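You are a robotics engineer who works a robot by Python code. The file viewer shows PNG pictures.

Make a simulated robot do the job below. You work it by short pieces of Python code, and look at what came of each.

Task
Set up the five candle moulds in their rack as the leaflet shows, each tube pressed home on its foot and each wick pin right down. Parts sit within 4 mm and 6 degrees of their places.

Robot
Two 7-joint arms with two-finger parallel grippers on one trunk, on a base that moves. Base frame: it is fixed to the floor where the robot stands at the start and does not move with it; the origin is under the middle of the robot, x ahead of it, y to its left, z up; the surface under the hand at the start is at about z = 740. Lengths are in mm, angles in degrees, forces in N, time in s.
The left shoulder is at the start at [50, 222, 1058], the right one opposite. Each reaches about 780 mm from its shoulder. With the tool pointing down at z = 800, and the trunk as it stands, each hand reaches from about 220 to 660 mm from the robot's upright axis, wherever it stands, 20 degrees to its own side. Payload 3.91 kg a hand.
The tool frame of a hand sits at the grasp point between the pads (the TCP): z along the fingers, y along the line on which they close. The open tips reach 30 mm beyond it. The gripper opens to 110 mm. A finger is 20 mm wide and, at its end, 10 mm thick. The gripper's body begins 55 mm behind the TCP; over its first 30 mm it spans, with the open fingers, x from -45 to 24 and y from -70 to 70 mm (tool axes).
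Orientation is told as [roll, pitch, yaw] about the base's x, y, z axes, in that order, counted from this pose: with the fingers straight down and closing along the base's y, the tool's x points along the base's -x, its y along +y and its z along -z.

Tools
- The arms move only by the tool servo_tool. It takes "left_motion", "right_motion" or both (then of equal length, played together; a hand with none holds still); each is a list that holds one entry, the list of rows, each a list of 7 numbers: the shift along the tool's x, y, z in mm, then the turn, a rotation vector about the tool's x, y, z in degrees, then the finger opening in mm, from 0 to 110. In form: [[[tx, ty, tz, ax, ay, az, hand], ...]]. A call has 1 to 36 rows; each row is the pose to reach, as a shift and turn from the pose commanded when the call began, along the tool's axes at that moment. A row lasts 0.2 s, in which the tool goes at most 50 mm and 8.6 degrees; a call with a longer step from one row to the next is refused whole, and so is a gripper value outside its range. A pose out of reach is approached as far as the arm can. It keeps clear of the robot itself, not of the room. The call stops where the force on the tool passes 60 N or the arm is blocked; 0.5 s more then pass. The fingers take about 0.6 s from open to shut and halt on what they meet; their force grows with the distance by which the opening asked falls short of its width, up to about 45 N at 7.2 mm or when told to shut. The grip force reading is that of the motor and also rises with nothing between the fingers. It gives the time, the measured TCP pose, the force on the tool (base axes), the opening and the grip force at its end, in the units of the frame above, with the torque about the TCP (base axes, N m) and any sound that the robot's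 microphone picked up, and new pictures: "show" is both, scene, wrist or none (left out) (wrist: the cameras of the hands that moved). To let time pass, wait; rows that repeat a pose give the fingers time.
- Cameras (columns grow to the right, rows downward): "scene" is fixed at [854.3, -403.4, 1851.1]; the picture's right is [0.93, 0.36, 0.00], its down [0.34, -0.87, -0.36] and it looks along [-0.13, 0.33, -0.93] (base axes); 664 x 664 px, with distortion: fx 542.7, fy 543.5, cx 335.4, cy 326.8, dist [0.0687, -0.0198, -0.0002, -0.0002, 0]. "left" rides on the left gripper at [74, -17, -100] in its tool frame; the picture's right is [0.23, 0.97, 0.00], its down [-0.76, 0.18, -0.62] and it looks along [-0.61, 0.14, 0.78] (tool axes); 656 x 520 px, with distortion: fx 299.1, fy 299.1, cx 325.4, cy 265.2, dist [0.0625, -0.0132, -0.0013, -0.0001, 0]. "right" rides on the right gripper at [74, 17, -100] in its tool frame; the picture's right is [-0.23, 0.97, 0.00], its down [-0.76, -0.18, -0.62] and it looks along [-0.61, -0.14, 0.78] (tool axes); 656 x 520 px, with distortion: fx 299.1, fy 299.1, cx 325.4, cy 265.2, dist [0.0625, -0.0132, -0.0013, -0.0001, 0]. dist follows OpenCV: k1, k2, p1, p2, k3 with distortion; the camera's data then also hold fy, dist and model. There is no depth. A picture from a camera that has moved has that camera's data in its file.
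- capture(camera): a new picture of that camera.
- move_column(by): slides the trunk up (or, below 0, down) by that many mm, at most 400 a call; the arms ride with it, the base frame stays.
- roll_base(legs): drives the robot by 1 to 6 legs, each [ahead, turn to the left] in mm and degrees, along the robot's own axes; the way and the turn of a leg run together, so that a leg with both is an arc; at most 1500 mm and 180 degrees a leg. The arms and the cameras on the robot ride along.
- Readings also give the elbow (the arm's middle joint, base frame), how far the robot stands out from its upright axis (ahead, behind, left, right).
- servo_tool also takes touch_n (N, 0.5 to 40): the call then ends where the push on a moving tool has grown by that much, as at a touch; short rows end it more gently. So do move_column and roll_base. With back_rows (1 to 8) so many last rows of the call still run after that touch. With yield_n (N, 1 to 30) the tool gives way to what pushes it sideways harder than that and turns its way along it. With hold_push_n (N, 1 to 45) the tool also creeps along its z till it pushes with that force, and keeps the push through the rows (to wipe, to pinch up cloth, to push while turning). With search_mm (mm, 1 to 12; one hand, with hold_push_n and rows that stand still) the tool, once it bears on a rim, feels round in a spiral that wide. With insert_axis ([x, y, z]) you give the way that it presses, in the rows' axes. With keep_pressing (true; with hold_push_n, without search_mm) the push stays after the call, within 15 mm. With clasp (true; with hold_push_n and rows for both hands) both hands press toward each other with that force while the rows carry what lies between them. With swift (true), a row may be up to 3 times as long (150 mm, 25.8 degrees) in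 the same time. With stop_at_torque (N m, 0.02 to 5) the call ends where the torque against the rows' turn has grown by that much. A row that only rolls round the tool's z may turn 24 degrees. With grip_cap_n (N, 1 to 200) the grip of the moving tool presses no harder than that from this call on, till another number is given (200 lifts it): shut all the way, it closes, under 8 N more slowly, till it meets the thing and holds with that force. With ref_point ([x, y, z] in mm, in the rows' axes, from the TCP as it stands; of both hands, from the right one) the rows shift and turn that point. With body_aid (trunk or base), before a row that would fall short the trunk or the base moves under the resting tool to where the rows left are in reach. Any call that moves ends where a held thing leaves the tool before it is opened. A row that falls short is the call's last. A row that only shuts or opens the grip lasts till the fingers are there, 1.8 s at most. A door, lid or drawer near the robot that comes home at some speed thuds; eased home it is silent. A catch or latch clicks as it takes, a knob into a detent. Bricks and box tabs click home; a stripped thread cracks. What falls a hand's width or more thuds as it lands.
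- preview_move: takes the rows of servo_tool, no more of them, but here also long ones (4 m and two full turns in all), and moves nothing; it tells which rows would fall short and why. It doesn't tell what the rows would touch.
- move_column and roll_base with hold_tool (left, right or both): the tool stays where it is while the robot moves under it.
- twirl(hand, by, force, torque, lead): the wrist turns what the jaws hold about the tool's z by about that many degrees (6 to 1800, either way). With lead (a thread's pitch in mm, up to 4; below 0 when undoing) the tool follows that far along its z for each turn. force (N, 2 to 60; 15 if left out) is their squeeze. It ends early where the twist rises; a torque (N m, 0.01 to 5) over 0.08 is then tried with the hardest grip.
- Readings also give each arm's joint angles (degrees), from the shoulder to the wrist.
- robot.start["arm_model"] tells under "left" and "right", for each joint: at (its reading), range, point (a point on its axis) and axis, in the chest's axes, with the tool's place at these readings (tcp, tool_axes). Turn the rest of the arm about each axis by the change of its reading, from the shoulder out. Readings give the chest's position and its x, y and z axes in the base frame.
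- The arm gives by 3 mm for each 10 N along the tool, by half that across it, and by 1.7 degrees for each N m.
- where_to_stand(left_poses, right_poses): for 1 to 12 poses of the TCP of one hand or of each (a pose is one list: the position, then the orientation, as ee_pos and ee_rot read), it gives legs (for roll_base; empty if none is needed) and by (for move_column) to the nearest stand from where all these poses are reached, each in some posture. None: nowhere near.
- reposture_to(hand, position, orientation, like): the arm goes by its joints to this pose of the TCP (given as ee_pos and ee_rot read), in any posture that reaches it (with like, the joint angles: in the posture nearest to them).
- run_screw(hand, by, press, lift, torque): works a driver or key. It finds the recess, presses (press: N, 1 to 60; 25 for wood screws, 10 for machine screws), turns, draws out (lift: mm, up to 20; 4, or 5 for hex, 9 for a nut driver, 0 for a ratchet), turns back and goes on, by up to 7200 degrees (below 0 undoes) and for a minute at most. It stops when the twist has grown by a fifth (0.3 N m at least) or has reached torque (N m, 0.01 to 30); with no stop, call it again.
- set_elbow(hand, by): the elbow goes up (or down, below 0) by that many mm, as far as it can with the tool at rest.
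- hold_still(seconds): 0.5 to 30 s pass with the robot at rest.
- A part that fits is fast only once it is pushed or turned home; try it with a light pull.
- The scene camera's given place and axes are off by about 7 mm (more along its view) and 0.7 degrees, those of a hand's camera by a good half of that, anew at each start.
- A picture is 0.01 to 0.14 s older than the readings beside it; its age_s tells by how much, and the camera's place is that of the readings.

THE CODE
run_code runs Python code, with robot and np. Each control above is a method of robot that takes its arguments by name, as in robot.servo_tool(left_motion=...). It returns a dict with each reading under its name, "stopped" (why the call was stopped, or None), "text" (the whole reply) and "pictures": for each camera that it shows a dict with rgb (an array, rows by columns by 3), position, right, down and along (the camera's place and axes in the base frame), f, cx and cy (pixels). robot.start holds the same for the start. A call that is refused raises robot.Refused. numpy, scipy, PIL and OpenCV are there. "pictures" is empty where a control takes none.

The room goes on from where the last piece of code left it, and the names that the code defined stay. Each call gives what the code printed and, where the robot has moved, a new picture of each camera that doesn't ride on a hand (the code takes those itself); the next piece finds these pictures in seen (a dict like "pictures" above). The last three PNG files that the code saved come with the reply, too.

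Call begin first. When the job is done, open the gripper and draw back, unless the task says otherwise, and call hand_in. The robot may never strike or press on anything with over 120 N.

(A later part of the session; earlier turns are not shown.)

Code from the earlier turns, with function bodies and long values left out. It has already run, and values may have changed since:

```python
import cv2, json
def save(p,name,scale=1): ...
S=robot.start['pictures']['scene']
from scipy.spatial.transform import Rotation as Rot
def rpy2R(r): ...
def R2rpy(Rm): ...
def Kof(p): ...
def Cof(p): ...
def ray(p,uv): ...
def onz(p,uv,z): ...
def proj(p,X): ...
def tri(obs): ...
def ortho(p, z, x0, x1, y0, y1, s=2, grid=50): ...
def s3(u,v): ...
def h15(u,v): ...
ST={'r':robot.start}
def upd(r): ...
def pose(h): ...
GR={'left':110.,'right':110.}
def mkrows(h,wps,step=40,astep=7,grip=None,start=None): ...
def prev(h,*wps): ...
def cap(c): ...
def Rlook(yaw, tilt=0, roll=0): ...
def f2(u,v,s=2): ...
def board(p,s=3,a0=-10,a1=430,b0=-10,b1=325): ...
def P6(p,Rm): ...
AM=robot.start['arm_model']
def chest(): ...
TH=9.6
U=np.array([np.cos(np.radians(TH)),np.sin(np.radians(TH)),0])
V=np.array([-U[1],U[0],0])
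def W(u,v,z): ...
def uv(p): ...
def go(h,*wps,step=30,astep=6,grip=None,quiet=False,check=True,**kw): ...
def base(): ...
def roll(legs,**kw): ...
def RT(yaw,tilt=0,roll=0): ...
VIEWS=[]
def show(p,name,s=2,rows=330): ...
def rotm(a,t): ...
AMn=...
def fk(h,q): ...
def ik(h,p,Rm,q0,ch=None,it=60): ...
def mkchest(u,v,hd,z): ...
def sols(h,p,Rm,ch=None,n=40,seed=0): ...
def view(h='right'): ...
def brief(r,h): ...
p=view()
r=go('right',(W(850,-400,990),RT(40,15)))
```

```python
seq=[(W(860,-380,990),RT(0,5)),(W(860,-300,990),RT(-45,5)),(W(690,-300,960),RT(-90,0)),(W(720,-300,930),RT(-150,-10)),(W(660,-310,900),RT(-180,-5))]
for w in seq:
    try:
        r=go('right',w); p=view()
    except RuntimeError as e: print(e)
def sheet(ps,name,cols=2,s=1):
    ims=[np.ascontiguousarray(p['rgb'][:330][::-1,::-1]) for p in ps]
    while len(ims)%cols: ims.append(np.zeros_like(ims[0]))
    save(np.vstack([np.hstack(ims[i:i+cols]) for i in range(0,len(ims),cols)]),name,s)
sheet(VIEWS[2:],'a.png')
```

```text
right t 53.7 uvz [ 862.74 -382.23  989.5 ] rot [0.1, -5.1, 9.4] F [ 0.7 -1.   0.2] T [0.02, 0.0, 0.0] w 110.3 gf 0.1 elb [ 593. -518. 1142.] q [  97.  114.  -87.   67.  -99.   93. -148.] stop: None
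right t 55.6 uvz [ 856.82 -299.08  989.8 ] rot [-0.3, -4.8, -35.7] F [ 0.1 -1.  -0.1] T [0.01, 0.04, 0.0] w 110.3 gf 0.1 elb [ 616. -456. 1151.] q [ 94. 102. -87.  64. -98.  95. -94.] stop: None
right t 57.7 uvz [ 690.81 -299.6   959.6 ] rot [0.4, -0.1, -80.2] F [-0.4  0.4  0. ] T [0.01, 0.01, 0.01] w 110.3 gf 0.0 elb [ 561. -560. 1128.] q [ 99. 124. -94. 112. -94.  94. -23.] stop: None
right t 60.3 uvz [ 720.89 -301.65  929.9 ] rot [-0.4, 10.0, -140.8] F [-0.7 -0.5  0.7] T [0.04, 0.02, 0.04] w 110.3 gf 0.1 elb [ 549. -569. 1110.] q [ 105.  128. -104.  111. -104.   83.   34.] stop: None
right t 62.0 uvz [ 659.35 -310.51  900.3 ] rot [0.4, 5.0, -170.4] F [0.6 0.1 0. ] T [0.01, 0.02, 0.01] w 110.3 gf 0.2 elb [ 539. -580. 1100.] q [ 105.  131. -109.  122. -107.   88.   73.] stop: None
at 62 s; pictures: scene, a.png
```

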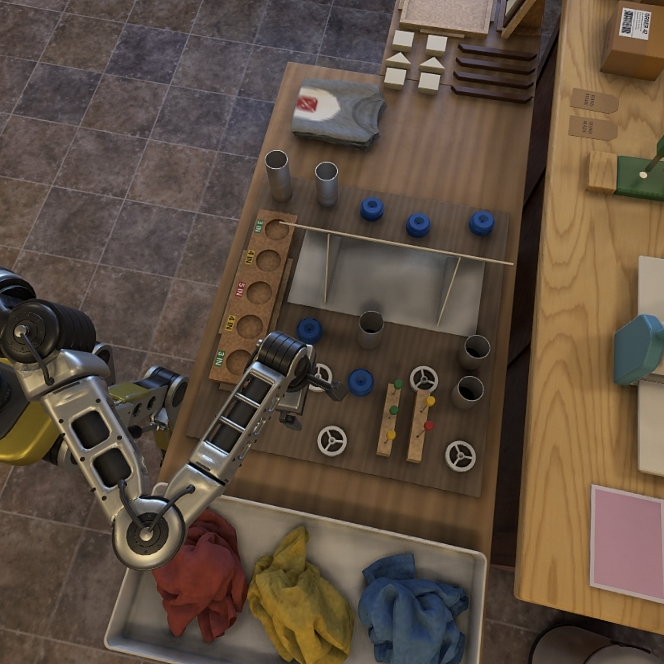

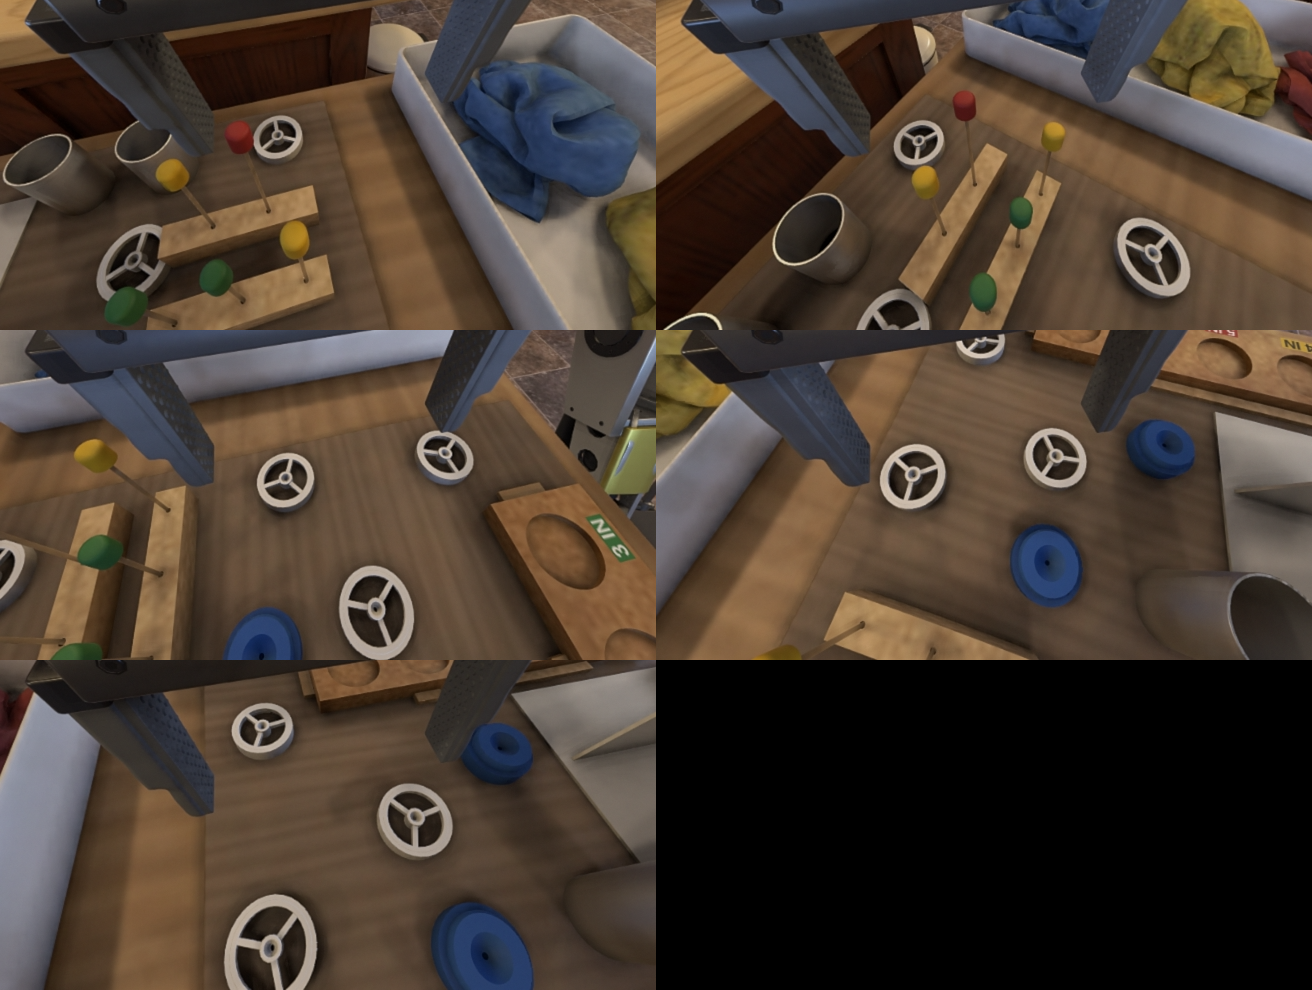

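```python
def g2(u,v,s=2): return (655-((u+.5)/s-.5),329-((v+.5)/s-.5))
def g1(u,v): return (655-(u%656),329-(v%330))
Vw=VIEWS
rough={'W3':[(0,g2(652,328)),(4,g1(376,608)),(5,g1(1055,456)),(6,g1(415,817))],
'W2':[(0,g2(865,259)),(3,g1(1153,254)),(4,g1(285,478)),(5,g1(913,474)),(6,g1(271,948))],
'W1':[(0,g2(881,635)),(4,g1(445,453)),(6,g1(262,725))],
'W5':[(1,g2(717,217)),(2,g1(278,133)),(3,g1(918,141))],
'W4':[(0,g2(636,55)),(1,g2(495,359)),(2,g1(134,258))]}
OBJ={}
for k,o in rough.items():
    X,res=tri([(Vw[i],q) for i,q in o]); OBJ[k]=X; print(k,uv(X),res)
def patch(p,c,half=40,s=5):
    a=np.arange(-half*s,half*s+1)/s
    A,B=np.meshgrid(a,a)
    X=np.array(c)-B.reshape(-1,1)*U-A.reshape(-1,1)*V   # up=+u, left=+v
    q=proj(p,X).astype(np.float32)
    return cv2.remap(np.asarray(p['rgb']).astype(np.uint8),q[:,0].reshape(A.shape),q[:,1].reshape(A.shape),cv2.INTER_CUBIC)
ims=[patch(Vw[i],OBJ[k]) for k,i in [('W3',0),('W3',4),('W3',6),('W2',6),('W2',5),('W2',3)]]
save(np.vstack([np.hstack(ims[:3]),np.hstack(ims[3:])]),'a.png')
```

```text
W3 [ 669.3  -239.34  759.35] [array([0.4, 0.4]), array([-0. , -0.6]), array([ 0.7, -0. ]), array([0.5, 0.7])]
W2 [ 725.79 -362.21  763.06] [array([1.1, 0.6]), array([2.8, 0.8]), array([-0.1,  1.1]), array([0.5, 1.4]), array([-0. ,  2.8])]
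W1 [ 552.51 -352.19  759.03] [array([ 0.8, -0.1]), array([0.6, 0.4]), array([0.2, 0.3])]
W5 [ 980.94 -339.57  759.45] [array([-0.7, -0.8]), array([ 1. , -0.7]), array([0.8, 1.2])]
W4 [ 886.99 -198.99  759.55] [array([ 0. , -0.1]), array([-0.6, -0.3]), array([0.9, 0.4])]
at 62 s; pictures: a.png
```

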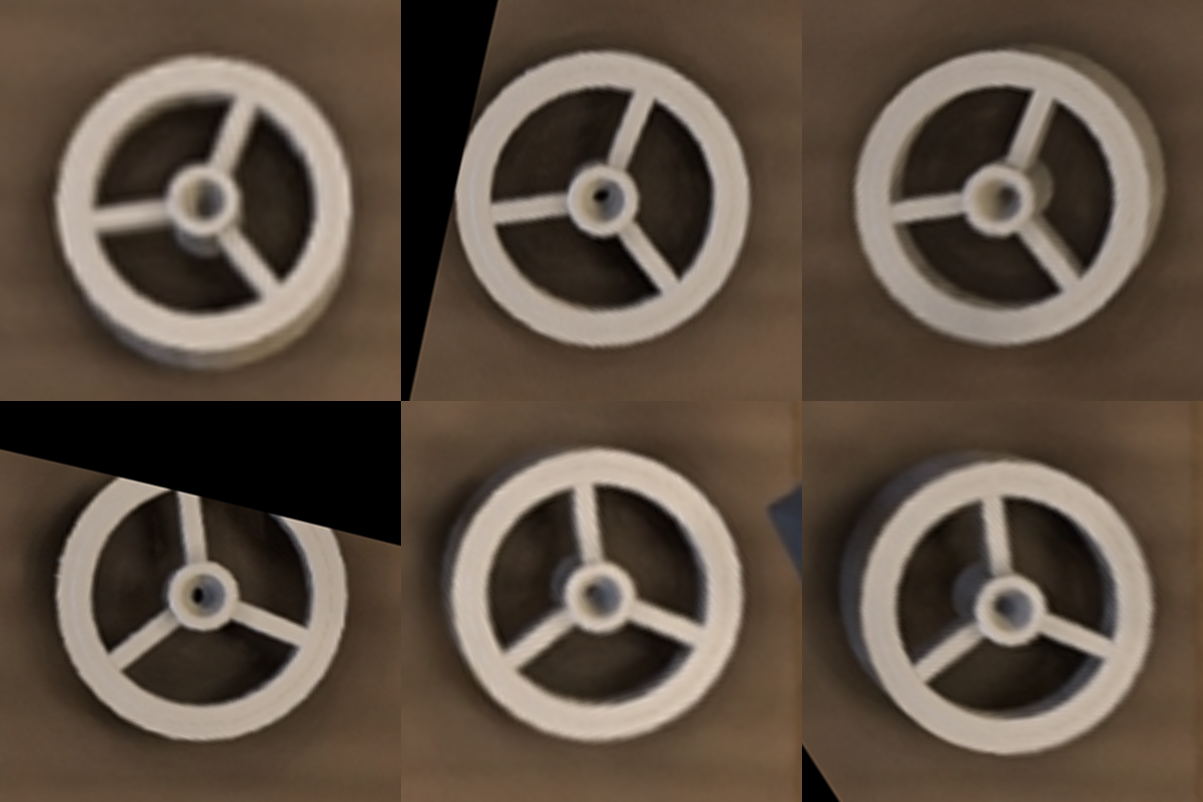

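```python
from scipy.optimize import least_squares
from scipy.ndimage import map_coordinates, gaussian_filter1d
CAL={'left':np.zeros(6),'right':np.zeros(6)}
def corr(p,x=None):
    if 'hand' not in p: return p
    x=CAL[p['hand']] if x is None else x
    q=dict(p); Rt=p['R']; dR=Rt@Rot.from_rotvec(np.radians(x[3:6])).as_matrix()@Rt.T
    q['position']=p['position']+Rt@x[:3]
    for k in ('right','down','along'): q[k]=dR@p[k]
    del q['hand']
    return q
# mask of what the gripper hides at full opening (raw image coordinates)
def gmask(p):
    m=np.ones((520,656),np.uint8)
    Rt,t=p['R'],p['tcp']; w=p['w']/2; c=corr(p)
    for sg in (-1,1):
        P=[[x,sg*(w+y),z] for x,y,z in [(-12,-2,32),(12,-2,32),(-12,12,32),(12,12,32),(-15,-2,-50),(15,-2,-50),(-15,24,-50),(15,24,-50)]]
        q=proj(c,t+np.array(P)@Rt.T); cv2.fillConvexPoly(m,cv2.convexHull(q.astype(np.int32)),0)
    q=proj(c,t+np.array([[26,y,-53] for y in np.linspace(-75,75,12)])@Rt.T)
    cv2.fillPoly(m,[np.r_[q,[[656,q[-1,1]],[656,520],[0,520],[0,q[0,1]]]].astype(np.int32)],0)
    m[:3]=0; m[:,:3]=0; m[:,-3:]=0
    return m
def chan(p,kind='gray'):
    a=np.asarray(p['rgb']).astype(float)
    if kind=='gray': return a.mean(2)
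    if kind=='blue': return a[...,2]-a[...,0]
    if kind=='b': return a[...,2]
def cedges(p,c,Rr,pol,rng=2.0,n=72,kind='gray',side=0,thr=6,sidecut=0.0):
    # pol=-1: darker outward, +1 brighter outward, 0 either. side=+1 far half, -1 near half
    pc=corr(p); img=chan(p,kind); m=gmask(p) if 'hand' in p else np.ones(img.shape,np.uint8)
    th=np.linspace(0,2*np.pi,n,endpoint=False); d=np.c_[np.cos(th),np.sin(th),0*th]
    rs=np.arange(-rng,rng+1e-6,0.1); out=[]
    for di in d:
        vw=np.array(c)+Rr*di-pc['position']; vw[2]=0; vw/=np.linalg.norm(vw)
        if side and side*(di@vw)<sidecut: continue
        q=proj(pc,np.array(c)+(Rr+rs)[:,None]*di)
        if q.min()<1 or q[:,0].max()>img.shape[1]-2 or q[:,1].max()>img.shape[0]-2: continue
        if not m[q[:,1].astype(int),q[:,0].astype(int)].all(): continue
        v=map_coordinates(img,[q[:,1],q[:,0]],order=3,prefilter=False)
        g=np.gradient(gaussian_filter1d(v,2,mode='nearest'))/np.linalg.norm(q[1]-q[0])
        g=np.abs(g) if pol==0 else g*pol
        i=np.argmax(g)
        if i<2 or i>len(rs)-3 or g[i]<thr: continue
        out.append(q[i])
    return np.array(out).reshape(-1,2)
def cres(pc,pts,c,Rr):
    X=np.atleast_2d(onz(pc,pts,c[2])); d=X-c; r=np.linalg.norm(d[:,:2],axis=1)
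    Y=c+d*(Rr/r)[:,None]
    return np.sign(r-Rr)*np.linalg.norm(proj(pc,Y)-pts,axis=1)
names=['W1','W2','W3','W4','W5']
x=np.r_[np.zeros(6),29.3,22,760,np.concatenate([OBJ[k][:2] for k in names])]
for it,rg in enumerate([3.5,2,1.5]):
    CAL['right']=x[:6]; obs=[]
    for j,k in enumerate(names):
        c=np.r_[x[9+2*j:11+2*j],x[8]]
        for i,_ in rough[k]:
            for ri,pol in [(6,-1),(7,1)]:
                e=cedges(Vw[i],c,x[ri],pol,rg)
                if len(e)>5: obs.append((j,i,ri,e))
    def f(x):
        cs={i:corr(Vw[i],x[:6]) for i in range(7)}
        return np.concatenate([cres(cs[i],e,np.r_[x[9+2*j:11+2*j],x[8]],x[ri]) for j,i,ri,e in obs]+[x[:3]/4,x[3:6]/0.4])
    s=least_squares(f,x,loss='soft_l1',f_scale=0.5); x=s.x; print(x[:9],np.sqrt(np.mean(s.fun**2)),np.median(np.abs(s.fun)),len(s.fun))
CAL['right']=x[:6].copy()
for j,k in enumerate(names): OBJ[k]=np.r_[x[9+2*j:11+2*j],x[8]]; print(k,uv(OBJ[k]))
for j,k in enumerate(names):
    for i,_ in rough[k]:
        oo=[o for o in obs if o[0]==j and o[1]==i]; pc=corr(Vw[i])
        s=least_squares(lambda d:np.concatenate([cres(pc,e,OBJ[k]+d[0]*U+d[1]*V,x[ri]) for _,_,ri,e in oo]),[0,0],loss='soft_l1',f_scale=0.5); print(k,i,s.x)
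```

```text
[  0.95  -0.85  -6.88  -0.22  -0.41   0.25  29.09  22.03 769.29] 0.6227993060601827 0.2976607214950479 2282
[  0.07  -0.72  -6.15  -0.21  -0.25   0.3   29.09  22.04 768.32] 0.5538499836183397 0.30994010011187667 2131
[  0.08  -0.66  -6.22  -0.19  -0.26   0.29  29.08  22.04 768.49] 0.5184139055041397 0.3041437692299905 2133
W1 [ 553.77 -351.12  768.49]
W2 [ 724.97 -362.74  768.49]
W3 [ 669.35 -240.05  768.49]
W4 [ 886.36 -200.2   768.49]
W5 [ 978.41 -339.61  768.49]
W1 0 [-0.78 -0.23]
W1 4 [0.48 0.27]
W1 6 [0.23 0.06]
W2 0 [-0.14 -0.03]
W2 3 [-0.17 -0.19]
W2 4 [ 0.58 -0.26]
W2 5 [-0.44  0.21]
W2 6 [0.23 0.12]
W3 0 [-0.36  0.13]
W3 4 [ 0.9  -0.37]
W3 5 [-0.96  0.5 ]
W3 6 [ 0.   -0.03]
Traceback (most recent call last):
  File "code21", line 70, in <module>
    s=least_squares(lambda d:np.concatenate([cres(pc,e,OBJ[k]+d[0]*U+d[1]*V,x[ri]) for _,_,ri,e in oo]),[0,0],loss='soft_l1',f_scale=0.5); print(k,i,s.x)
  File "code21", line 70, in <lambda>
    s=least_squares(lambda d:np.concatenate([cres(pc,e,OBJ[k]+d[0]*U+d[1]*V,x[ri]) for _,_,ri,e in oo]),[0,0],loss='soft_l1',f_scale=0.5); print(k,i,s.x)
                             ~~~~~~~~~~~~~~^^^^^^^^^^^^^^^^^^^^^^^^^^^^^^^^^^^^^^^^^^^^^^^^^^^^^^^^^^^^
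ValueError: need at least one array to concatenate
at 62 s; pictures: none, as the robot has not moved
```

```python
for p in Vw:
    print(p['R'].T@(p['position']-p['tcp']), np.round(p['R'].T@p['along'],4), np.round(p['R'].T@p['right'],4),p['age_s'])
p=Vw[5]
for xx in (np.zeros(6),CAL['right']):
    pc=corr(p,xx)
    q=proj(pc,p['tcp']+np.array([[10,55.15,30],[-10,55.15,30],[10,-55.15,30],[-10,-55.15,30],[10,65,30],[10,-65,30]])@p['R'].T); print(q.ravel())
def crop(p,c,h=30,s=8,marks=()):
    c=np.round(c).astype(int); a=np.pad(np.asarray(p['rgb']).astype(np.uint8),((h,h),(h,h),(0,0)))[c[1]:c[1]+2*h,c[0]:c[0]+2*h]
    a=cv2.resize(a,None,fx=s,fy=s,interpolation=cv2.INTER_CUBIC)
    for m in marks: cv2.circle(a,tuple(np.round((np.array(m)-c+h+.5)*s-.5).astype(int)),3,(255,0,0),-1)
    return a
m=np.mean([v['rgb'].astype(float) for v in Vw],0); pm=dict(rgb=np.clip(m*1.6,0,255))
save(np.hstack([crop(pm,q[0]+[0,15],40,8,q),crop(pm,q[2]+[0,15],40,8,q)]),'a.png')
```

```text
[  74.33   17.09 -101.08] [-0.61 -0.14  0.78] [-0.23  0.97  0.  ] 0.078
[  73.08   16.37 -100.14] [-0.61 -0.14  0.78] [-0.23  0.97 -0.  ] 0.063
[  75.99   17.25 -101.93] [-0.61 -0.14  0.78] [-0.23  0.97  0.  ] 0.064
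[ 72.7   16.43 -99.62] [-0.61 -0.14  0.78] [-0.23  0.97  0.  ] 0.082
[ 71.05  17.25 -98.71] [-0.61 -0.14  0.78] [-0.23  0.97 -0.  ] 0.067
[  73.66   17.01 -100.56] [-0.61 -0.14  0.78] [-0.22  0.97 -0.  ] 0.07
[  74.06   17.38 -100.21] [-0.61 -0.14  0.78] [-0.22  0.97  0.  ] 0.071
[440.6  175.95 439.92 214.81 213.09 224.34 230.15 255.65 464.06 170.71 194.73 228.04]
[437.55 168.49 437.27 206.69 217.43 217.57 233.91 248.38 460.16 163.18 199.64 221.32]
at 62 s; pictures: a.png
```

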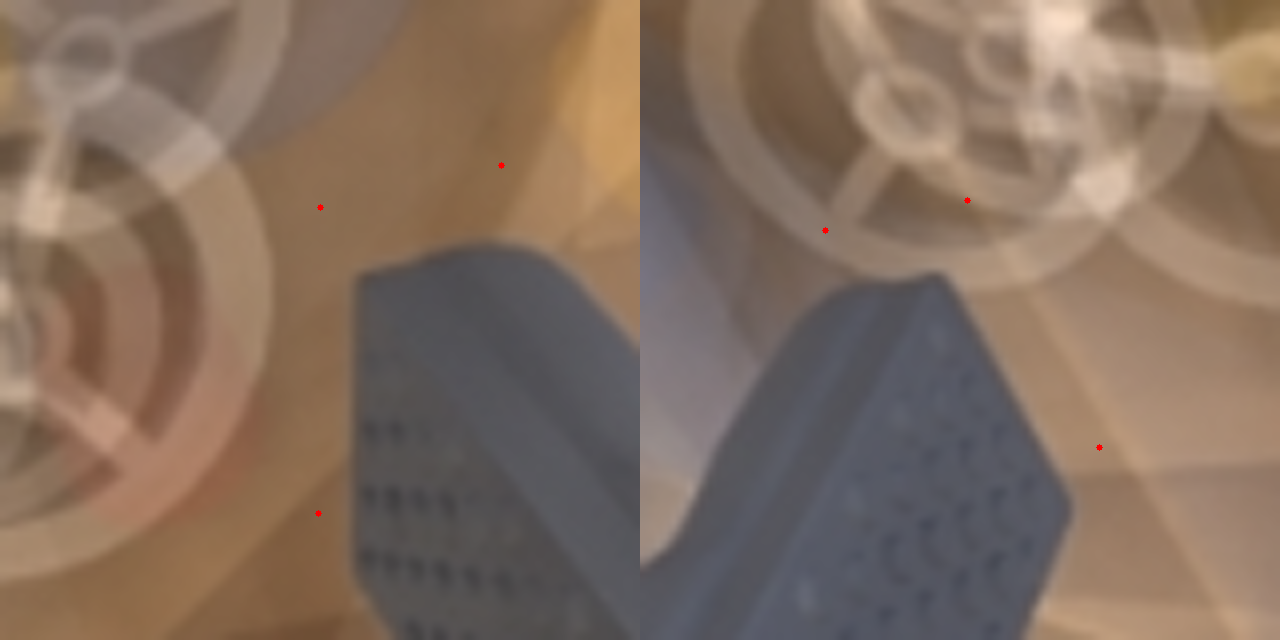

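```python
r=go('right',(W(640,-300,900),RT(-100,0)))
for i in range(6):
    c=cap('right'); r=upd(robot.hold_still(seconds=0.5)); c2=cap('right'); p,Rm=pose('right')
    print(r['clock'],uv(p),r['right_ee_rot'],uv(c['position']),uv(c2['position']),Rm.T@(c2['position']-p),r['chest position'],r['robot x, y, heading'],r['right_ft_force'])
```

```text
right t 65.2 uvz [ 639.19 -299.59  900.4 ] rot [-0.1, 0.3, -89.9] F [-0.8 -0.5 -0.2] T [-0.03, -0.01, -0.03] w 110.3 gf 0.0 elb [ 549. -575. 1123.] q [  99.  128. -108.  122. -100.   84.   -5.] stop: None
65.7 [ 639.19 -299.59  900.6 ] [-0.1, 0.3, -90.0] [ 668.83 -232.29 1000.5 ] [ 669.01 -232.42 1000.7 ] [ 71.72  18.03 -99.76] [169.2, -352.2, 1154.9] [170.0, -353.3, 89.2] [-0.3, -0.5, 0.3]
66.2 [ 639.27 -299.71  900.5 ] [-0.1, 0.3, -90.0] [ 669.01 -232.42 1000.7 ] [ 669.  -230.7 1001.2] [  73.53   17.62 -100.35] [169.2, -352.2, 1154.9] [170.0, -353.3, 89.2] [0.4, -0.2, -1.1]
66.7 [ 639.27 -299.71  900.6 ] [-0.1, 0.3, -90.0] [ 669.  -230.7 1001.2] [ 669.  -230.7 1001.2] [  73.53   17.63 -100.25] [169.2, -352.2, 1154.9] [170.0, -353.3, 89.2] [-0.6, 0.9, 0.0]
67.2 [ 639.27 -299.71  900.6 ] [-0.1, 0.3, -90.0] [ 669.  -230.7 1001.2] [ 669.  -230.7 1001.2] [  73.53   17.63 -100.25] [169.2, -352.2, 1154.9] [170.0, -353.3, 89.2] [1.2, -0.6, 0.5]
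67.8 [ 639.29 -299.61  900.6 ] [-0.1, 0.3, -90.0] [ 669.  -230.7 1001.2] [ 669.  -230.7 1001.2] [  73.43   17.63 -100.25] [169.2, -352.2, 1154.9] [170.0, -353.3, 89.2] [-0.6, -0.3, 0.1]
68.3 [ 639.29 -299.61  900.6 ] [-0.1, 0.3, -90.0] [ 669.  -230.7 1001.2] [ 669.01 -230.6  1001.2 ] [  73.53   17.63 -100.25] [169.2, -352.2, 1154.9] [170.0, -353.3, 89.2] [-0.2, -0.1, -0.8]
at 68 s; pictures: scene
```

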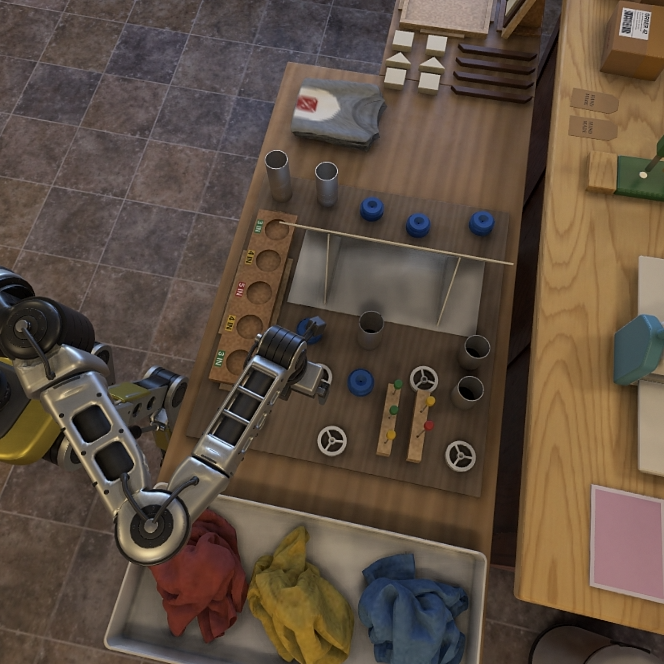

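```python
def nomcam(h):
    s=1 if h=='right' else -1
    al=np.array([-0.6071,-0.1422*s,0.7819]); al/=np.linalg.norm(al)
    ri=np.array([-0.228*s,0.9737,0]); ri-=al*(ri@al); ri/=np.linalg.norm(ri)
    return np.array([74,17.3*s,-100.3]),np.array([ri,np.cross(al,ri),al]).T
NOM={h:nomcam(h) for h in ('left','right')}
print(NOM['right'], np.mean([p['R'].T@Cof(p) for p in Vw],0))
def blend(a,b,k): return a[0]+k*(b[0]-a[0]), a[1]@Rot.from_rotvec(k*Rot.from_matrix(a[1].T@b[1]).as_rotvec()).as_matrix()
def campose2tcp(p,h):
    Rt=Cof(p)@NOM[h][1].T; return p['position']-Rt@NOM[h][0],Rt
for p in Vw:
    p['tcp'],p['R']=blend((p['tcp'],p['R']),campose2tcp(p,'right'),0.5)
def corr(p,x=None,d=None):
    if 'hand' not in p: return p
    h=p['hand']; x=CAL[h] if x is None else x
    d=p.get('d') if d is None else d
    q=dict(p); Rt=p['R']; t=p['tcp']
    if d is not None: t=t+d[:3]; Rt=Rot.from_rotvec(np.radians(d[3:6])).as_matrix()@Rt
    C=Rt@Rot.from_rotvec(np.radians(x[3:6])).as_matrix()@NOM[h][1]
    q['position']=t+Rt@(NOM[h][0]+x[:3]); q['right'],q['down'],q['along']=C.T
    del q['hand']; return q
def Cof(p): return np.array([p['right'],p['down'],p['along']]).T
TIPS=np.array([[10,55.15,30],[-10,55.15,30],[10,-55.15,30],[-10,-55.15,30]]); TIPO=np.array([[442.06,176.9],[441.7,214.8],[214.2,226.4],[230.9,255.4]])
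x=np.r_[np.zeros(6),29.1,22,760,np.concatenate([OBJ[k][:2] for k in names]),np.zeros(42)]
def f(x):
    cs={i:corr(Vw[i],x[:6],x[19+6*i:25+6*i]) for i in range(7)}
    t=(proj(corr(Vw[0],x[:6],np.zeros(6)),Vw[0]['tcp']+TIPS@Vw[0]['R'].T)-TIPO).ravel()/0.8
    return np.concatenate([cres(cs[i],e,np.r_[x[9+2*j:11+2*j],x[8]],x[ri])*0.6 for j,i,ri,e in obs]+[(x[19:].reshape(7,6)/[.5,.5,.5,.12,.12,.12]).ravel(),x[:3]/2.5,x[3:6]/0.3,t])
s=least_squares(f,x,loss='soft_l1',f_scale=1.0); x=s.x; print(x[:9],np.median(np.abs(s.fun))); print(x[19:].reshape(7,6)); print('tips',s.fun[-8:]*.8)
CAL['right']=x[:6].copy()
for i in range(7): Vw[i]['d']=x[19+6*i:25+6*i].copy()
for j,k in enumerate(names): OBJ[k]=np.r_[x[9+2*j:11+2*j],x[8]]; print(k,uv(OBJ[k]))
```

```text
(array([  74. ,   17.3, -100.3]), array([[-0.23, -0.76, -0.61],
       [ 0.97, -0.18, -0.14],
       [ 0.  , -0.62,  0.78]])) [[-0.23 -0.76 -0.61]
 [ 0.97 -0.18 -0.14]
 [ 0.   -0.62  0.78]]
[  0.53  -1.04   0.5   -0.25  -0.32   0.06  29.25  22.17 760.57] 0.06108804656925036
[[ 0.03 -0.04  0.15 -0.02 -0.05 -0.05]
 [-0.07 -0.33 -0.19 -0.08  0.06 -0.06]
 [-0.15  0.21  0.16  0.12  0.04  0.03]
 [ 0.28  0.33  0.02  0.08 -0.11 -0.01]
 [-0.15 -0.18  0.01 -0.04  0.03  0.07]
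 [-0.06 -0.28 -0.31 -0.05 -0.   -0.01]
 [ 0.14  0.3   0.12  0.05  0.02 -0.01]]
tips [-0.08 -0.63 -0.38  0.24 -0.03 -0.4   0.45  1.7 ]
W1 [ 553.22 -351.33  760.57]
W2 [ 725.79 -362.56  760.57]
W3 [ 669.37 -239.39  760.57]
W4 [ 887.33 -198.69  760.57]
W5 [ 980.32 -338.49  760.57]
at 68 s; pictures: none, as the robot has not moved
```

```python
def meas(h):
    r=ST['r']; return np.array(r[h+'_ee_pos'],float), rpy2R(r[h+'_ee_rot'])
EST={h:meas(h) for h in ('left','right')}
def pose(h): return EST[h]
def resync():
    for h in EST: EST[h]=meas(h)
def go(h,*wps,step=30,astep=6,grip=None,quiet=False,check=True,k=0.35,hold=0,**kw):
    if grip is not None: GR[h]=float(grip)
    rows=mkrows(h,wps,step,astep); rows+= [rows[-1]]*hold
    assert len(rows)<=36,len(rows)
    if check:
        t=robot.preview_move(**{h+'_motion':[rows]})['text']
        if 'every row is in reach' not in t: raise RuntimeError(t)
    p0,Ra=pose(h); tgt=(p0+Ra@np.array(rows[-1][:3]),Ra@Rot.from_rotvec(rows[-1][3:6],degrees=True).as_matrix())
    r=upd(robot.servo_tool(**{h+'_motion':[rows]},**kw)); m=meas(h)
    if r['stopped'] or 'hold_push_n' in kw or 'yield_n' in kw or np.linalg.norm(m[0]-tgt[0])>5: EST[h]=m
    else: EST[h]=blend(tgt,m,k)
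    o='left' if h=='right' else 'right'; EST[o]=meas(o)
    if not quiet or r['stopped']: brief(r,h)
    return r
def view(h='right',k=0.2):
    p=dict(robot.capture(camera=h)['pictures'][h])
    EST[h]=blend(EST[h],campose2tcp(p,h),k)
    p['tcp'],p['R']=pose(h); p['hand']=h; p['w']=ST['r'][h+'_width']; VIEWS.append(p); return p
_roll=roll
def roll(legs,**kw):
    r=_roll(legs,**kw); resync(); return r
def column(by):
    r=upd(robot.move_column(by=by)); resync(); print('chest',uv(r['chest position']),r['trunk travel left (down, up)'],r['stopped']); return r
r=go('right',(W(600,-250,900),RT(-170,0))); p=view()
r=go('right',(W(560,-200,900),RT(-170,0))); p=view()
r=go('right',(W(530,-230,920),RT(-70,0)),(W(490,-200,930),RT(20,0))); p=view()
r=go('right',(W(600,-210,880),RT(30,0))); p=view()
sheet(VIEWS[7:],'a.png')
```

```text
right t 71.1 uvz [ 599.54 -249.78  898.7 ] rot [0.2, 0.1, -160.5] F [-0.3  0.7  0. ] T [0.0, -0.05, 0.05] w 110.3 gf 0.1 elb [ 577. -536. 1114.] q [ 104.  119. -113.  127. -102.   86.   79.] stop: None
right t 72.2 uvz [ 560.07 -200.71  899.1 ] rot [0.3, 0.0, -160.4] F [-0.2  1.  -0.8] T [0.02, -0.01, -0.04] w 110.3 gf 0.0 elb [ 611. -483. 1123.] q [ 106.  107. -118.  129. -102.   84.   94.] stop: None
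Traceback (most recent call last):
  File "code25", line 33, in <module>
    r=go('right',(W(530,-230,920),RT(-70,0)),(W(490,-200,930),RT(20,0))); p=view()
  File "code25", line 14, in go
    if 'every row is in reach' not in t: raise RuntimeError(t)
                                         ^^^^^^^^^^^^^^^^^^^^^
RuntimeError: right hand would fall short: row 31, 32 (row 31: joint 2, 7 at its end (1 is at the shoulder); short by 2.0 mm and 102.0 degrees; another posture of the arm reaches the last pose; with body_aid the robot looks for a place from which the rows are in reach)
at 72 s; pictures: scene
```

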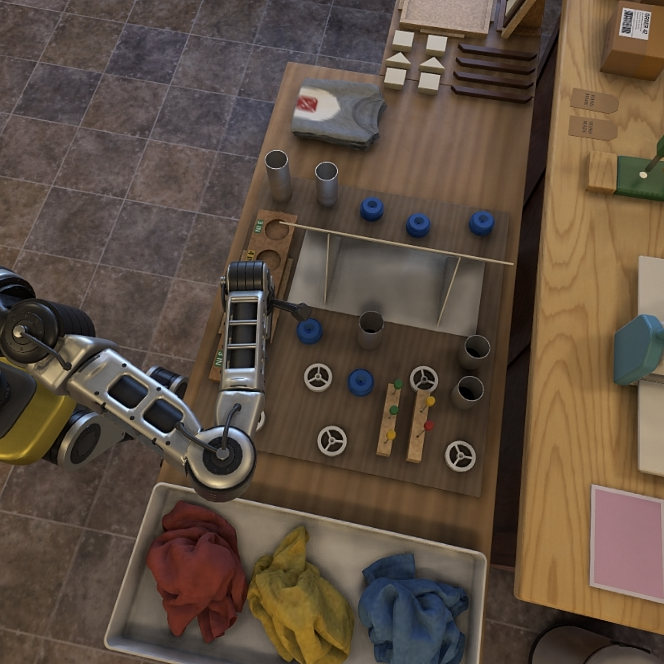

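```python
r=go('right',(W(530,-230,920),RT(-70,0))); p=view()
r=go('right',(W(490,-200,930),RT(20,0))); p=view()
r=go('right',(W(600,-210,880),RT(30,0))); p=view()
sheet(VIEWS[7:],'a.png')
```

```text
right t 76.1 uvz [ 530.62 -229.71  920.2 ] rot [-0.1, -0.2, -60.1] F [-1.2  0.5  0.4] T [0.0, 0.04, -0.04] w 110.3 gf 0.0 elb [ 593. -511. 1126.] q [ 106.  113. -115.  138. -102.   88.   -4.] stop: None
right t 79.5 uvz [ 490.68 -199.63  929.1 ] rot [0.0, 0.0, 29.4] F [ 0.4 -0.4  0.7] T [0.0, 0.0, 0.01] w 110.3 gf 0.1 elb [ 615. -462. 1145.] q [ 103.  102. -113.  141. -100.   86.  -80.] stop: None
right t 81.0 uvz [ 599.99 -211.12  878.6 ] rot [0.3, 0.0, 39.7] F [-0.  -0.2  0.5] T [0.01, 0.03, 0.01] w 110.3 gf 0.0 elb [ 605. -492. 1137.] q [ 101.  109. -118.  121. -102.   77. -116.] stop: None
at 81 s; pictures: scene, a.png
```

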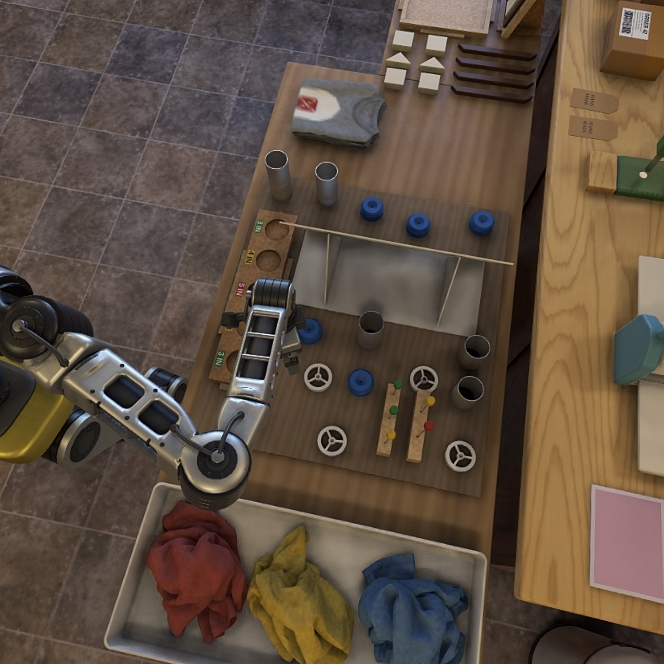

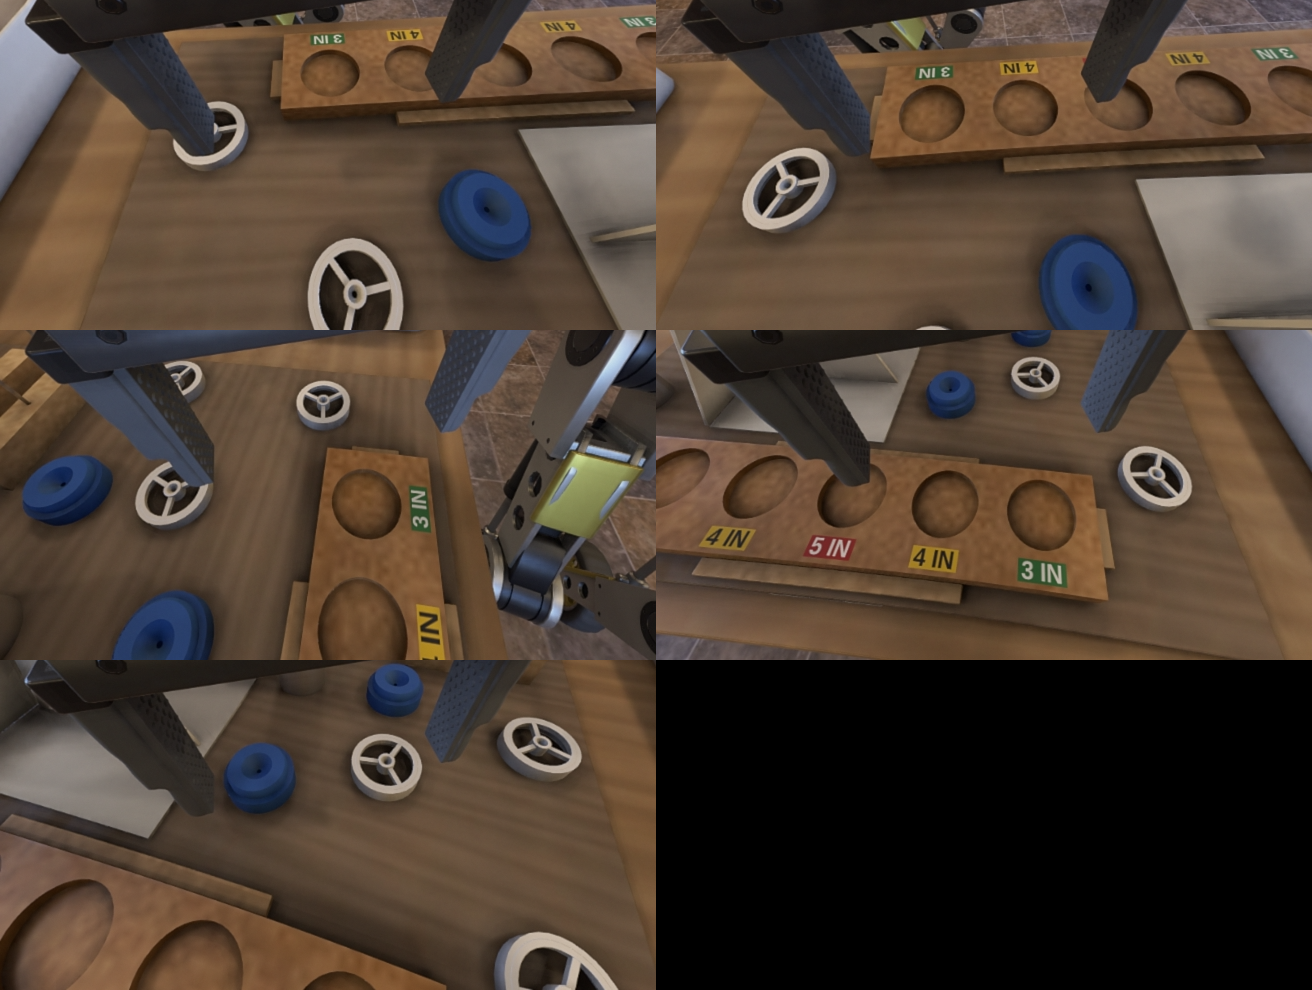

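```python
def T(*o):
    X,res=tri([(corr(VIEWS[i]),q) for i,q in o]); return uv(X),np.abs(res).max()
print('rack corner far right',T((7,g1(281,108)),(8,g1(871,156)),(9,g1(327,448)),(10,g1(1093,476))))
print('rack corner near right',T((7,g1(284,34)),(8,g1(887,66)),(9,g1(428,458)),(10,g1(1107,599))))
print('F4 hole',T((7,g1(486,209)),(8,g1(1088,287)),(9,g1(158,644)),(11,g1(259,771)),(0,g2(461,382))))
print('F5 hole',T((5,g1(1047,562)),(6,g1(485,956)),(4,g1(261,656)),(0,g2(658,189))))
print('base plate corner',T((7,g1(519,130)),(8,g1(1136,180)),(11,g1(148,837))))
for nm,o in dict(red=[(1,g2(711,320)),(2,g1(268,210)),(3,g1(975,184))],yel2=[(1,g2(621,327)),(2,g1(213,225)),(3,g1(944,233))],yel1=[(1,g2(778,431)),(2,g1(306,279)),(3,g1(1042,193)),(4,g1(168,510))],g2=[(1,g2(673,438)),(2,g1(242,300)),(3,g1(1018,245)),(4,g1(161,573))],g1=[(1,g2(569,446)),(2,g1(174,324)),(0,g2(694,96))]).items(): print(nm,'hole',T(*o))
for nm,o in dict(red=[(1,g2(719,153)),(2,g1(239,138)),(3,g1(964,106))],yel2=[(1,g2(608,202)),(2,g1(172,176)),(3,g1(925,183))],yel1=[(1,g2(802,307)),(2,g1(294,240)),(3,g1(1052,137)),(4,g1(96,456))],g2=[(1,g2(670,352)),(2,g1(216,278)),(3,g1(1021,213)),(4,g1(100,552))],g1=[(1,g2(546,362)),(2,g1(127,306)),(3,g1(984,292))]).items(): print(nm,'knob',T(*o))
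print('TE top',T((1,g2(527,176)),(3,g1(808,231))))
ims=[patch(corr(VIEWS[i]),W(631,-143,770)) for i in (7,8,11)]+[patch(corr(VIEWS[i]),W(497,-243,762)) for i in (8,9,10)]
save(np.vstack([np.hstack(ims[:3]),np.hstack(ims[3:])]),'a.png')
save(np.hstack([crop(VIEWS[11],g1(259,777),45,7)[::-1,::-1],crop(VIEWS[9],g1(67,489),45,7)[::-1,::-1]]),'b.png')
```

```text
rack corner far right (array([ 538.99, -289.8 ,  769.92]), np.float64(1.9))
rack corner near right (array([ 448.23, -290.38,  769.9 ]), np.float64(0.6))
F4 hole (array([ 627.38, -142.98,  769.02]), np.float64(1.1))
F5 hole (array([ 758.95, -232.41,  766.96]), np.float64(0.4))
base plate corner (array([562.21, -81.29, 751.26]), np.float64(0.3))
red hole (array([ 889.3 , -323.53,  782.98]), np.float64(0.6))
yel2 hole (array([ 889.89, -273.3 ,  781.37]), np.float64(0.6))
yel1 hole (array([ 829.47, -349.21,  782.42]), np.float64(1.5))
g2 hole (array([ 828.92, -298.8 ,  783.28]), np.float64(1.1))
g1 hole (array([ 828.22, -249.29,  784.16]), np.float64(0.8))
red knob (array([ 892.95, -326.13,  907.98]), np.float64(0.5))
yel2 knob (array([ 891.96, -275.59,  882.41]), np.float64(0.5))
yel1 knob (array([ 832.86, -351.03,  881.91]), np.float64(0.5))
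g2 knob (array([ 831.42, -299.73,  857.56]), np.float64(0.6))
g1 knob (array([ 831.06, -249.94,  857.44]), np.float64(1.2))
TE top (array([ 971.95, -216.48,  822.32]), np.float64(1.9))
at 81 s; pictures: a.png, b.png
```

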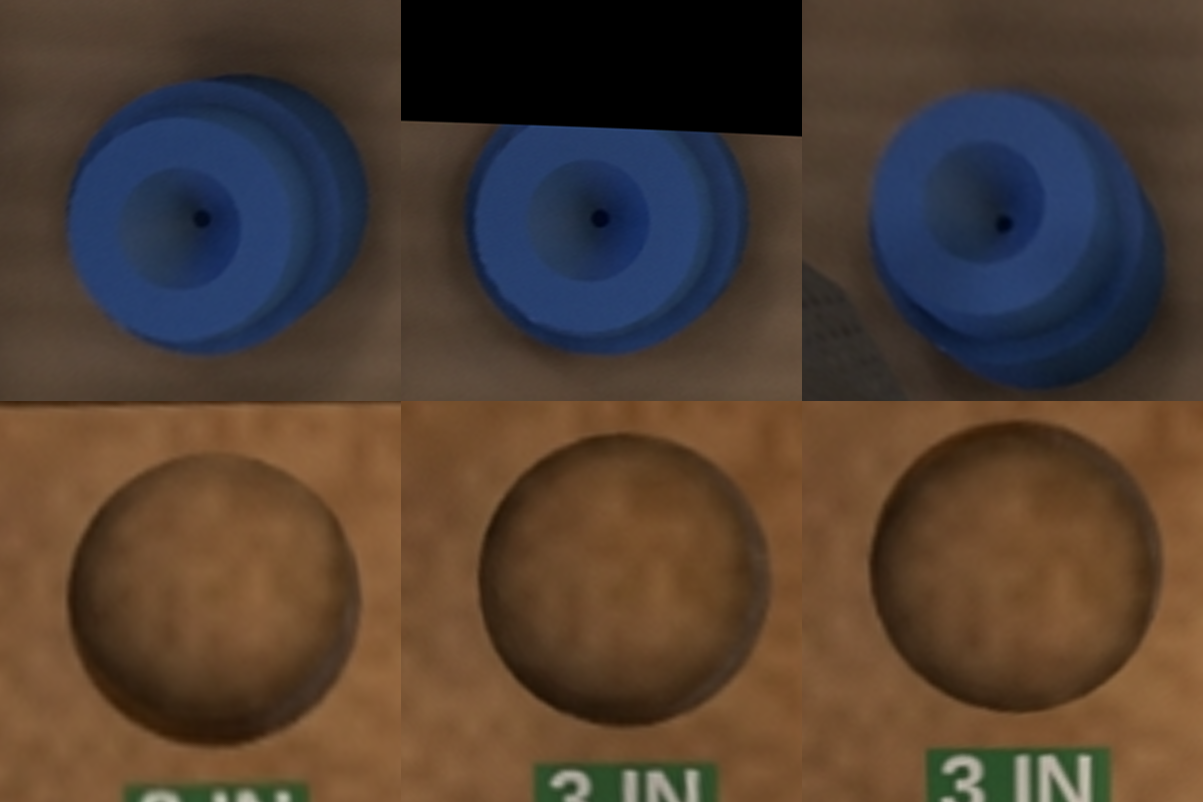

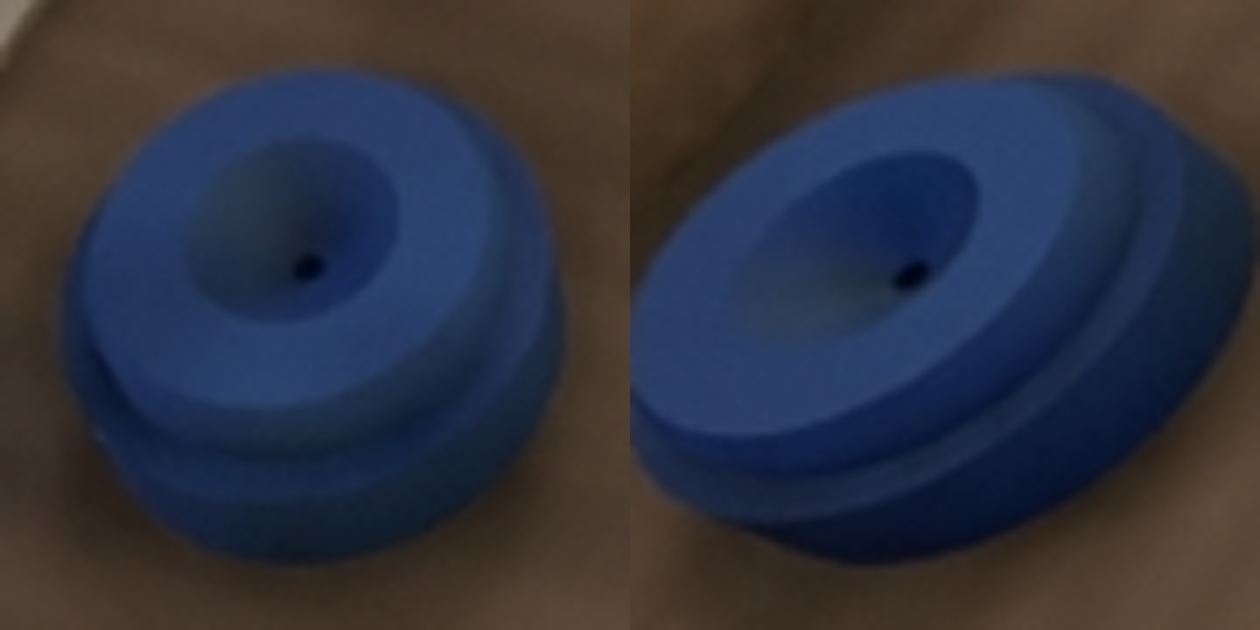

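```python
def cfit(vs,c,Rr,pol,free='xyzr',rngs=(3,2,1.2),**kw):
    c=np.array(c,float); x=np.r_[c,Rr]; idx=['xyzr'.index(a) for a in free]
    vs=[VIEWS[i] if isinstance(i,(int,np.integer)) else i for i in vs]
    for rg in rngs:
        ob=[(corr(p),cedges(p,x[:3],x[3],pol,rg,**kw)) for p in vs]; ob=[o for o in ob if len(o[1])>3]
        def f(y):
            xx=x.copy(); xx[idx]=y; return np.concatenate([cres(pc,e,xx[:3],xx[3]) for pc,e in ob])
        s=least_squares(f,x[idx],loss='cauchy',f_scale=0.5); x[idx]=s.x
    return x[:3],x[3],float(np.median(np.abs(s.fun))),[len(o[1]) for o in ob]
def pf(nm,o): print(nm,uv(o[0]),'R',round(o[1],2),'res',round(o[2],2),o[3]); return o
SOCK={}
for i in range(5):
    SOCK[i+1]=pf('sock%d'%(i+1),cfit([7,8,9,10,11],W(498,-245+82.5*(4-i),769.5),28.5,1,thr=2,free='xyzr' if i>0 else 'xy'))[0]
pf('F4 funnel',cfit([7,8,9,11],W(627.4,-143,779),11.5,1,kind='gray',thr=1))
pf('F4 top far',cfit([7,9,11,0],W(627.4,-143,779),21.5,-1,kind='b',thr=1,side=-1))
pf('F4 bottom',cfit([7,8,9,11,0,5,6],W(627.4,-143,747),27.5,-1,kind='blue',thr=3,side=-1,sidecut=0.2))
pf('F5 bottom',cfit([4,9,11,0,5,6],W(759,-232.4,747),27.5,-1,kind='blue',thr=3,side=-1,sidecut=0.2))
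pf('F4 shoulder',cfit([7,9,11],W(627.4,-143,765),27.5,-1,kind='b',thr=1,side=-1,sidecut=0.2))
print('TC top',T((0,g2(479,97)),),) if False else None
print(uv(onz(corr(VIEWS[0]),g2(479,97),848)),uv(onz(S,s3(603,577),848)),uv(onz(corr(VIEWS[2]),g1(44,168),823)),uv(onz(S,s3(922,650),823)),uv(onz(S,s3(901,775),823)))
```

```text
sock1 [498.79  82.46 769.5 ] R 28.5 res 0.45 [22, 37, 42]
sock2 [499.59   0.13 770.32] R 28.37 res 0.29 [72, 72, 53]
sock3 [500.33 -81.39 770.34] R 28.5 res 0.24 [32, 45, 51, 44]
sock4 [ 501.14 -162.88  769.96] R 28.49 res 0.26 [45, 72, 45, 72, 35]
sock5 [ 501.68 -244.59  769.88] R 28.43 res 0.25 [72, 72, 72, 72, 13]
F4 funnel [ 627.12 -142.62  777.69] R 11.8 res 0.26 [70, 72, 45, 72]
F4 top far [ 627.01 -142.73  777.57] R 21.57 res 0.23 [32, 18, 32, 33]
F4 bottom [ 628.06 -141.89  747.35] R 27.68 res 0.32 [26, 16, 16, 26, 27, 29, 19]
F5 bottom [ 758.87 -232.55  748.34] R 27.59 res 0.21 [11, 29, 29, 28, 20, 21]
F4 shoulder [ 626.98 -142.77  767.41] R 27.62 res 0.18 [26, 15, 26]
[ 757.22 -131.75  848.  ] [ 764.95 -140.1   848.  ] [ 963.02 -138.1   823.  ] [ 981.18 -139.13  823.  ] [ 977.08 -226.78  823.  ]
at 81 s; pictures: none, as the robot has not moved
```

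```python
def cedges(p,c,Rr,pol,rng=2.0,n=72,kind='gray',side=0,thr=6,sidecut=0.0,mask=True):
    pc=corr(p); img=chan(p,kind); m=gmask(p) if ('hand' in p and mask) else np.ones(img.shape,np.uint8)
    th=np.linspace(0,2*np.pi,n,endpoint=False); d=np.c_[np.cos(th),np.sin(th),0*th]
    rs=np.arange(-rng,rng+1e-6,0.1); out=[]
    for di in d:
        vw=np.array(c)+Rr*di-pc['position']; vw[2]=0; vw/=np.linalg.norm(vw)
        if side and side*(di@vw)<sidecut: continue
        q=proj(pc,np.array(c)+(Rr+rs)[:,None]*di)
        if q.min()<1 or q[:,0].max()>img.shape[1]-2 or q[:,1].max()>img.shape[0]-2: continue
        if not m[q[:,1].astype(int),q[:,0].astype(int)].all(): continue
        v=map_coordinates(img,[q[:,1],q[:,0]],order=3,prefilter=False)
        if pol==2: g=v-max(v[0],v[-1])
        else:
            g=np.gradient(gaussian_filter1d(v,2,mode='nearest'))/np.linalg.norm(q[1]-q[0])
            g=np.abs(g) if pol==0 else g*pol
        i=np.argmax(g)
        if i<2 or i>len(rs)-3 or g[i]<thr: continue
        out.append(q[i])
    return np.array(out).reshape(-1,2)
OBJ['TC']=pf('TC',cfit([0,1,5],W(757,-132,849),24.6,2,rngs=(4,2.5,2)))[0]
OBJ['TE']=pf('TE',cfit([1,2,3],W(968,-217,824),24.6,2,rngs=(5,3,2)))[0]
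OBJ['TD']=pf('TD',cfit([1,2,3],W(966,-135,824),24.6,2,rngs=(6,3,2)))[0]
OBJ['F4']=W(627.05,-142.7,777.7); OBJ['F5']=W(758.9,-232.5,777.7)
# scene camera against these
for k,q in [('TC',s3(603,577)),('TD',s3(922,650)),('TE',s3(901,775)),('W1',s3(241,862)),('W2',s3(486,931)),('W3',s3(444,739)),('W4',s3(762,747)),('W5',s3(872,977))]:
    print(k,uv(OBJ[k]),uv(onz(S,q,OBJ[k][2]))-uv(OBJ[k]))
for k,q,z in [('TA',s3(320,88),875),('TB',s3(469,124),849.6),('F1',s3(606,223),777.7),('F2',s3(746,272),777.7),('F3',s3(940,265),777.7),('bnear',s3(329,277),1015),('bfar',s3(1030,402),1015)]: print(k,uv(onz(S,q,z)))
print(uv(onz(S,s3(321,298),770)),uv(SOCK[1]))
for i in (0,1,2,3,4,11): print(i,uv(corr(VIEWS[i])['position']))
print('basket far corner',T((1,g2(960,130)),(2,g1(402,55)),(3,g1(963,10))))
print('support tip near',T((0,g2(356,346)),(7,g1(594,238)),(6,g1(577,757))))
print('support tip far',uv(onz(corr(VIEWS[1]),g2(283,371),751)))
```

```text
TC [ 757.8  -131.57  848.92] R 24.32 res 0.19 [50, 16, 25]
TE [ 972.4  -218.19  823.59] R 24.41 res 0.19 [72, 31, 72]
TD [ 974.75 -129.63  823.67] R 24.39 res 0.2 [19, 66, 13]
TC [ 757.8  -131.57  848.92] [ 7.15 -8.89  0.  ]
TD [ 974.75 -129.63  823.67] [ 6.3  -9.77  0.  ]
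TE [ 972.4  -218.19  823.59] [ 4.56 -8.77  0.  ]
W1 [ 553.22 -351.33  760.57] [ 8.59 -4.89  0.  ]
W2 [ 725.79 -362.56  760.57] [ 6.68 -5.91  0.  ]
W3 [ 669.37 -239.39  760.57] [ 8.04 -6.37  0.  ]
W4 [ 887.33 -198.69  760.57] [ 6.44 -8.62  0.  ]
W5 [ 980.32 -338.49  760.57] [ 5.2  -7.89  0.  ]
TA [497.49 181.04 875.  ]
TB [604.84 191.18 849.6 ]
F1 [714.53 176.02 777.7 ]
F2 [826.42 154.25 777.7 ]
F3 [969.23 188.67 777.7 ]
bnear [ 573.95  -51.72 1015.  ]
bfar [ 986.08  -52.71 1015.  ]
[513.35  72.33 770.  ] [498.79  82.46 769.5 ]
0 [ 545.13 -261.2  1100.3 ]
1 [ 706.66 -299.11 1087.64]
2 [ 778.53 -365.89 1083.25]
3 [ 810.94 -229.16 1082.64]
4 [ 705.9  -226.4  1058.55]
11 [ 527.61 -233.79  979.16]
basket far corner (array([1028.69, -516.49,  805.25]), np.float64(9.8))
support tip near (array([645.51, -70.96, 753.52]), np.float64(2.6))
support tip far [896.62 -71.47 751.  ]
at 81 s; pictures: none, as the robot has not moved
```

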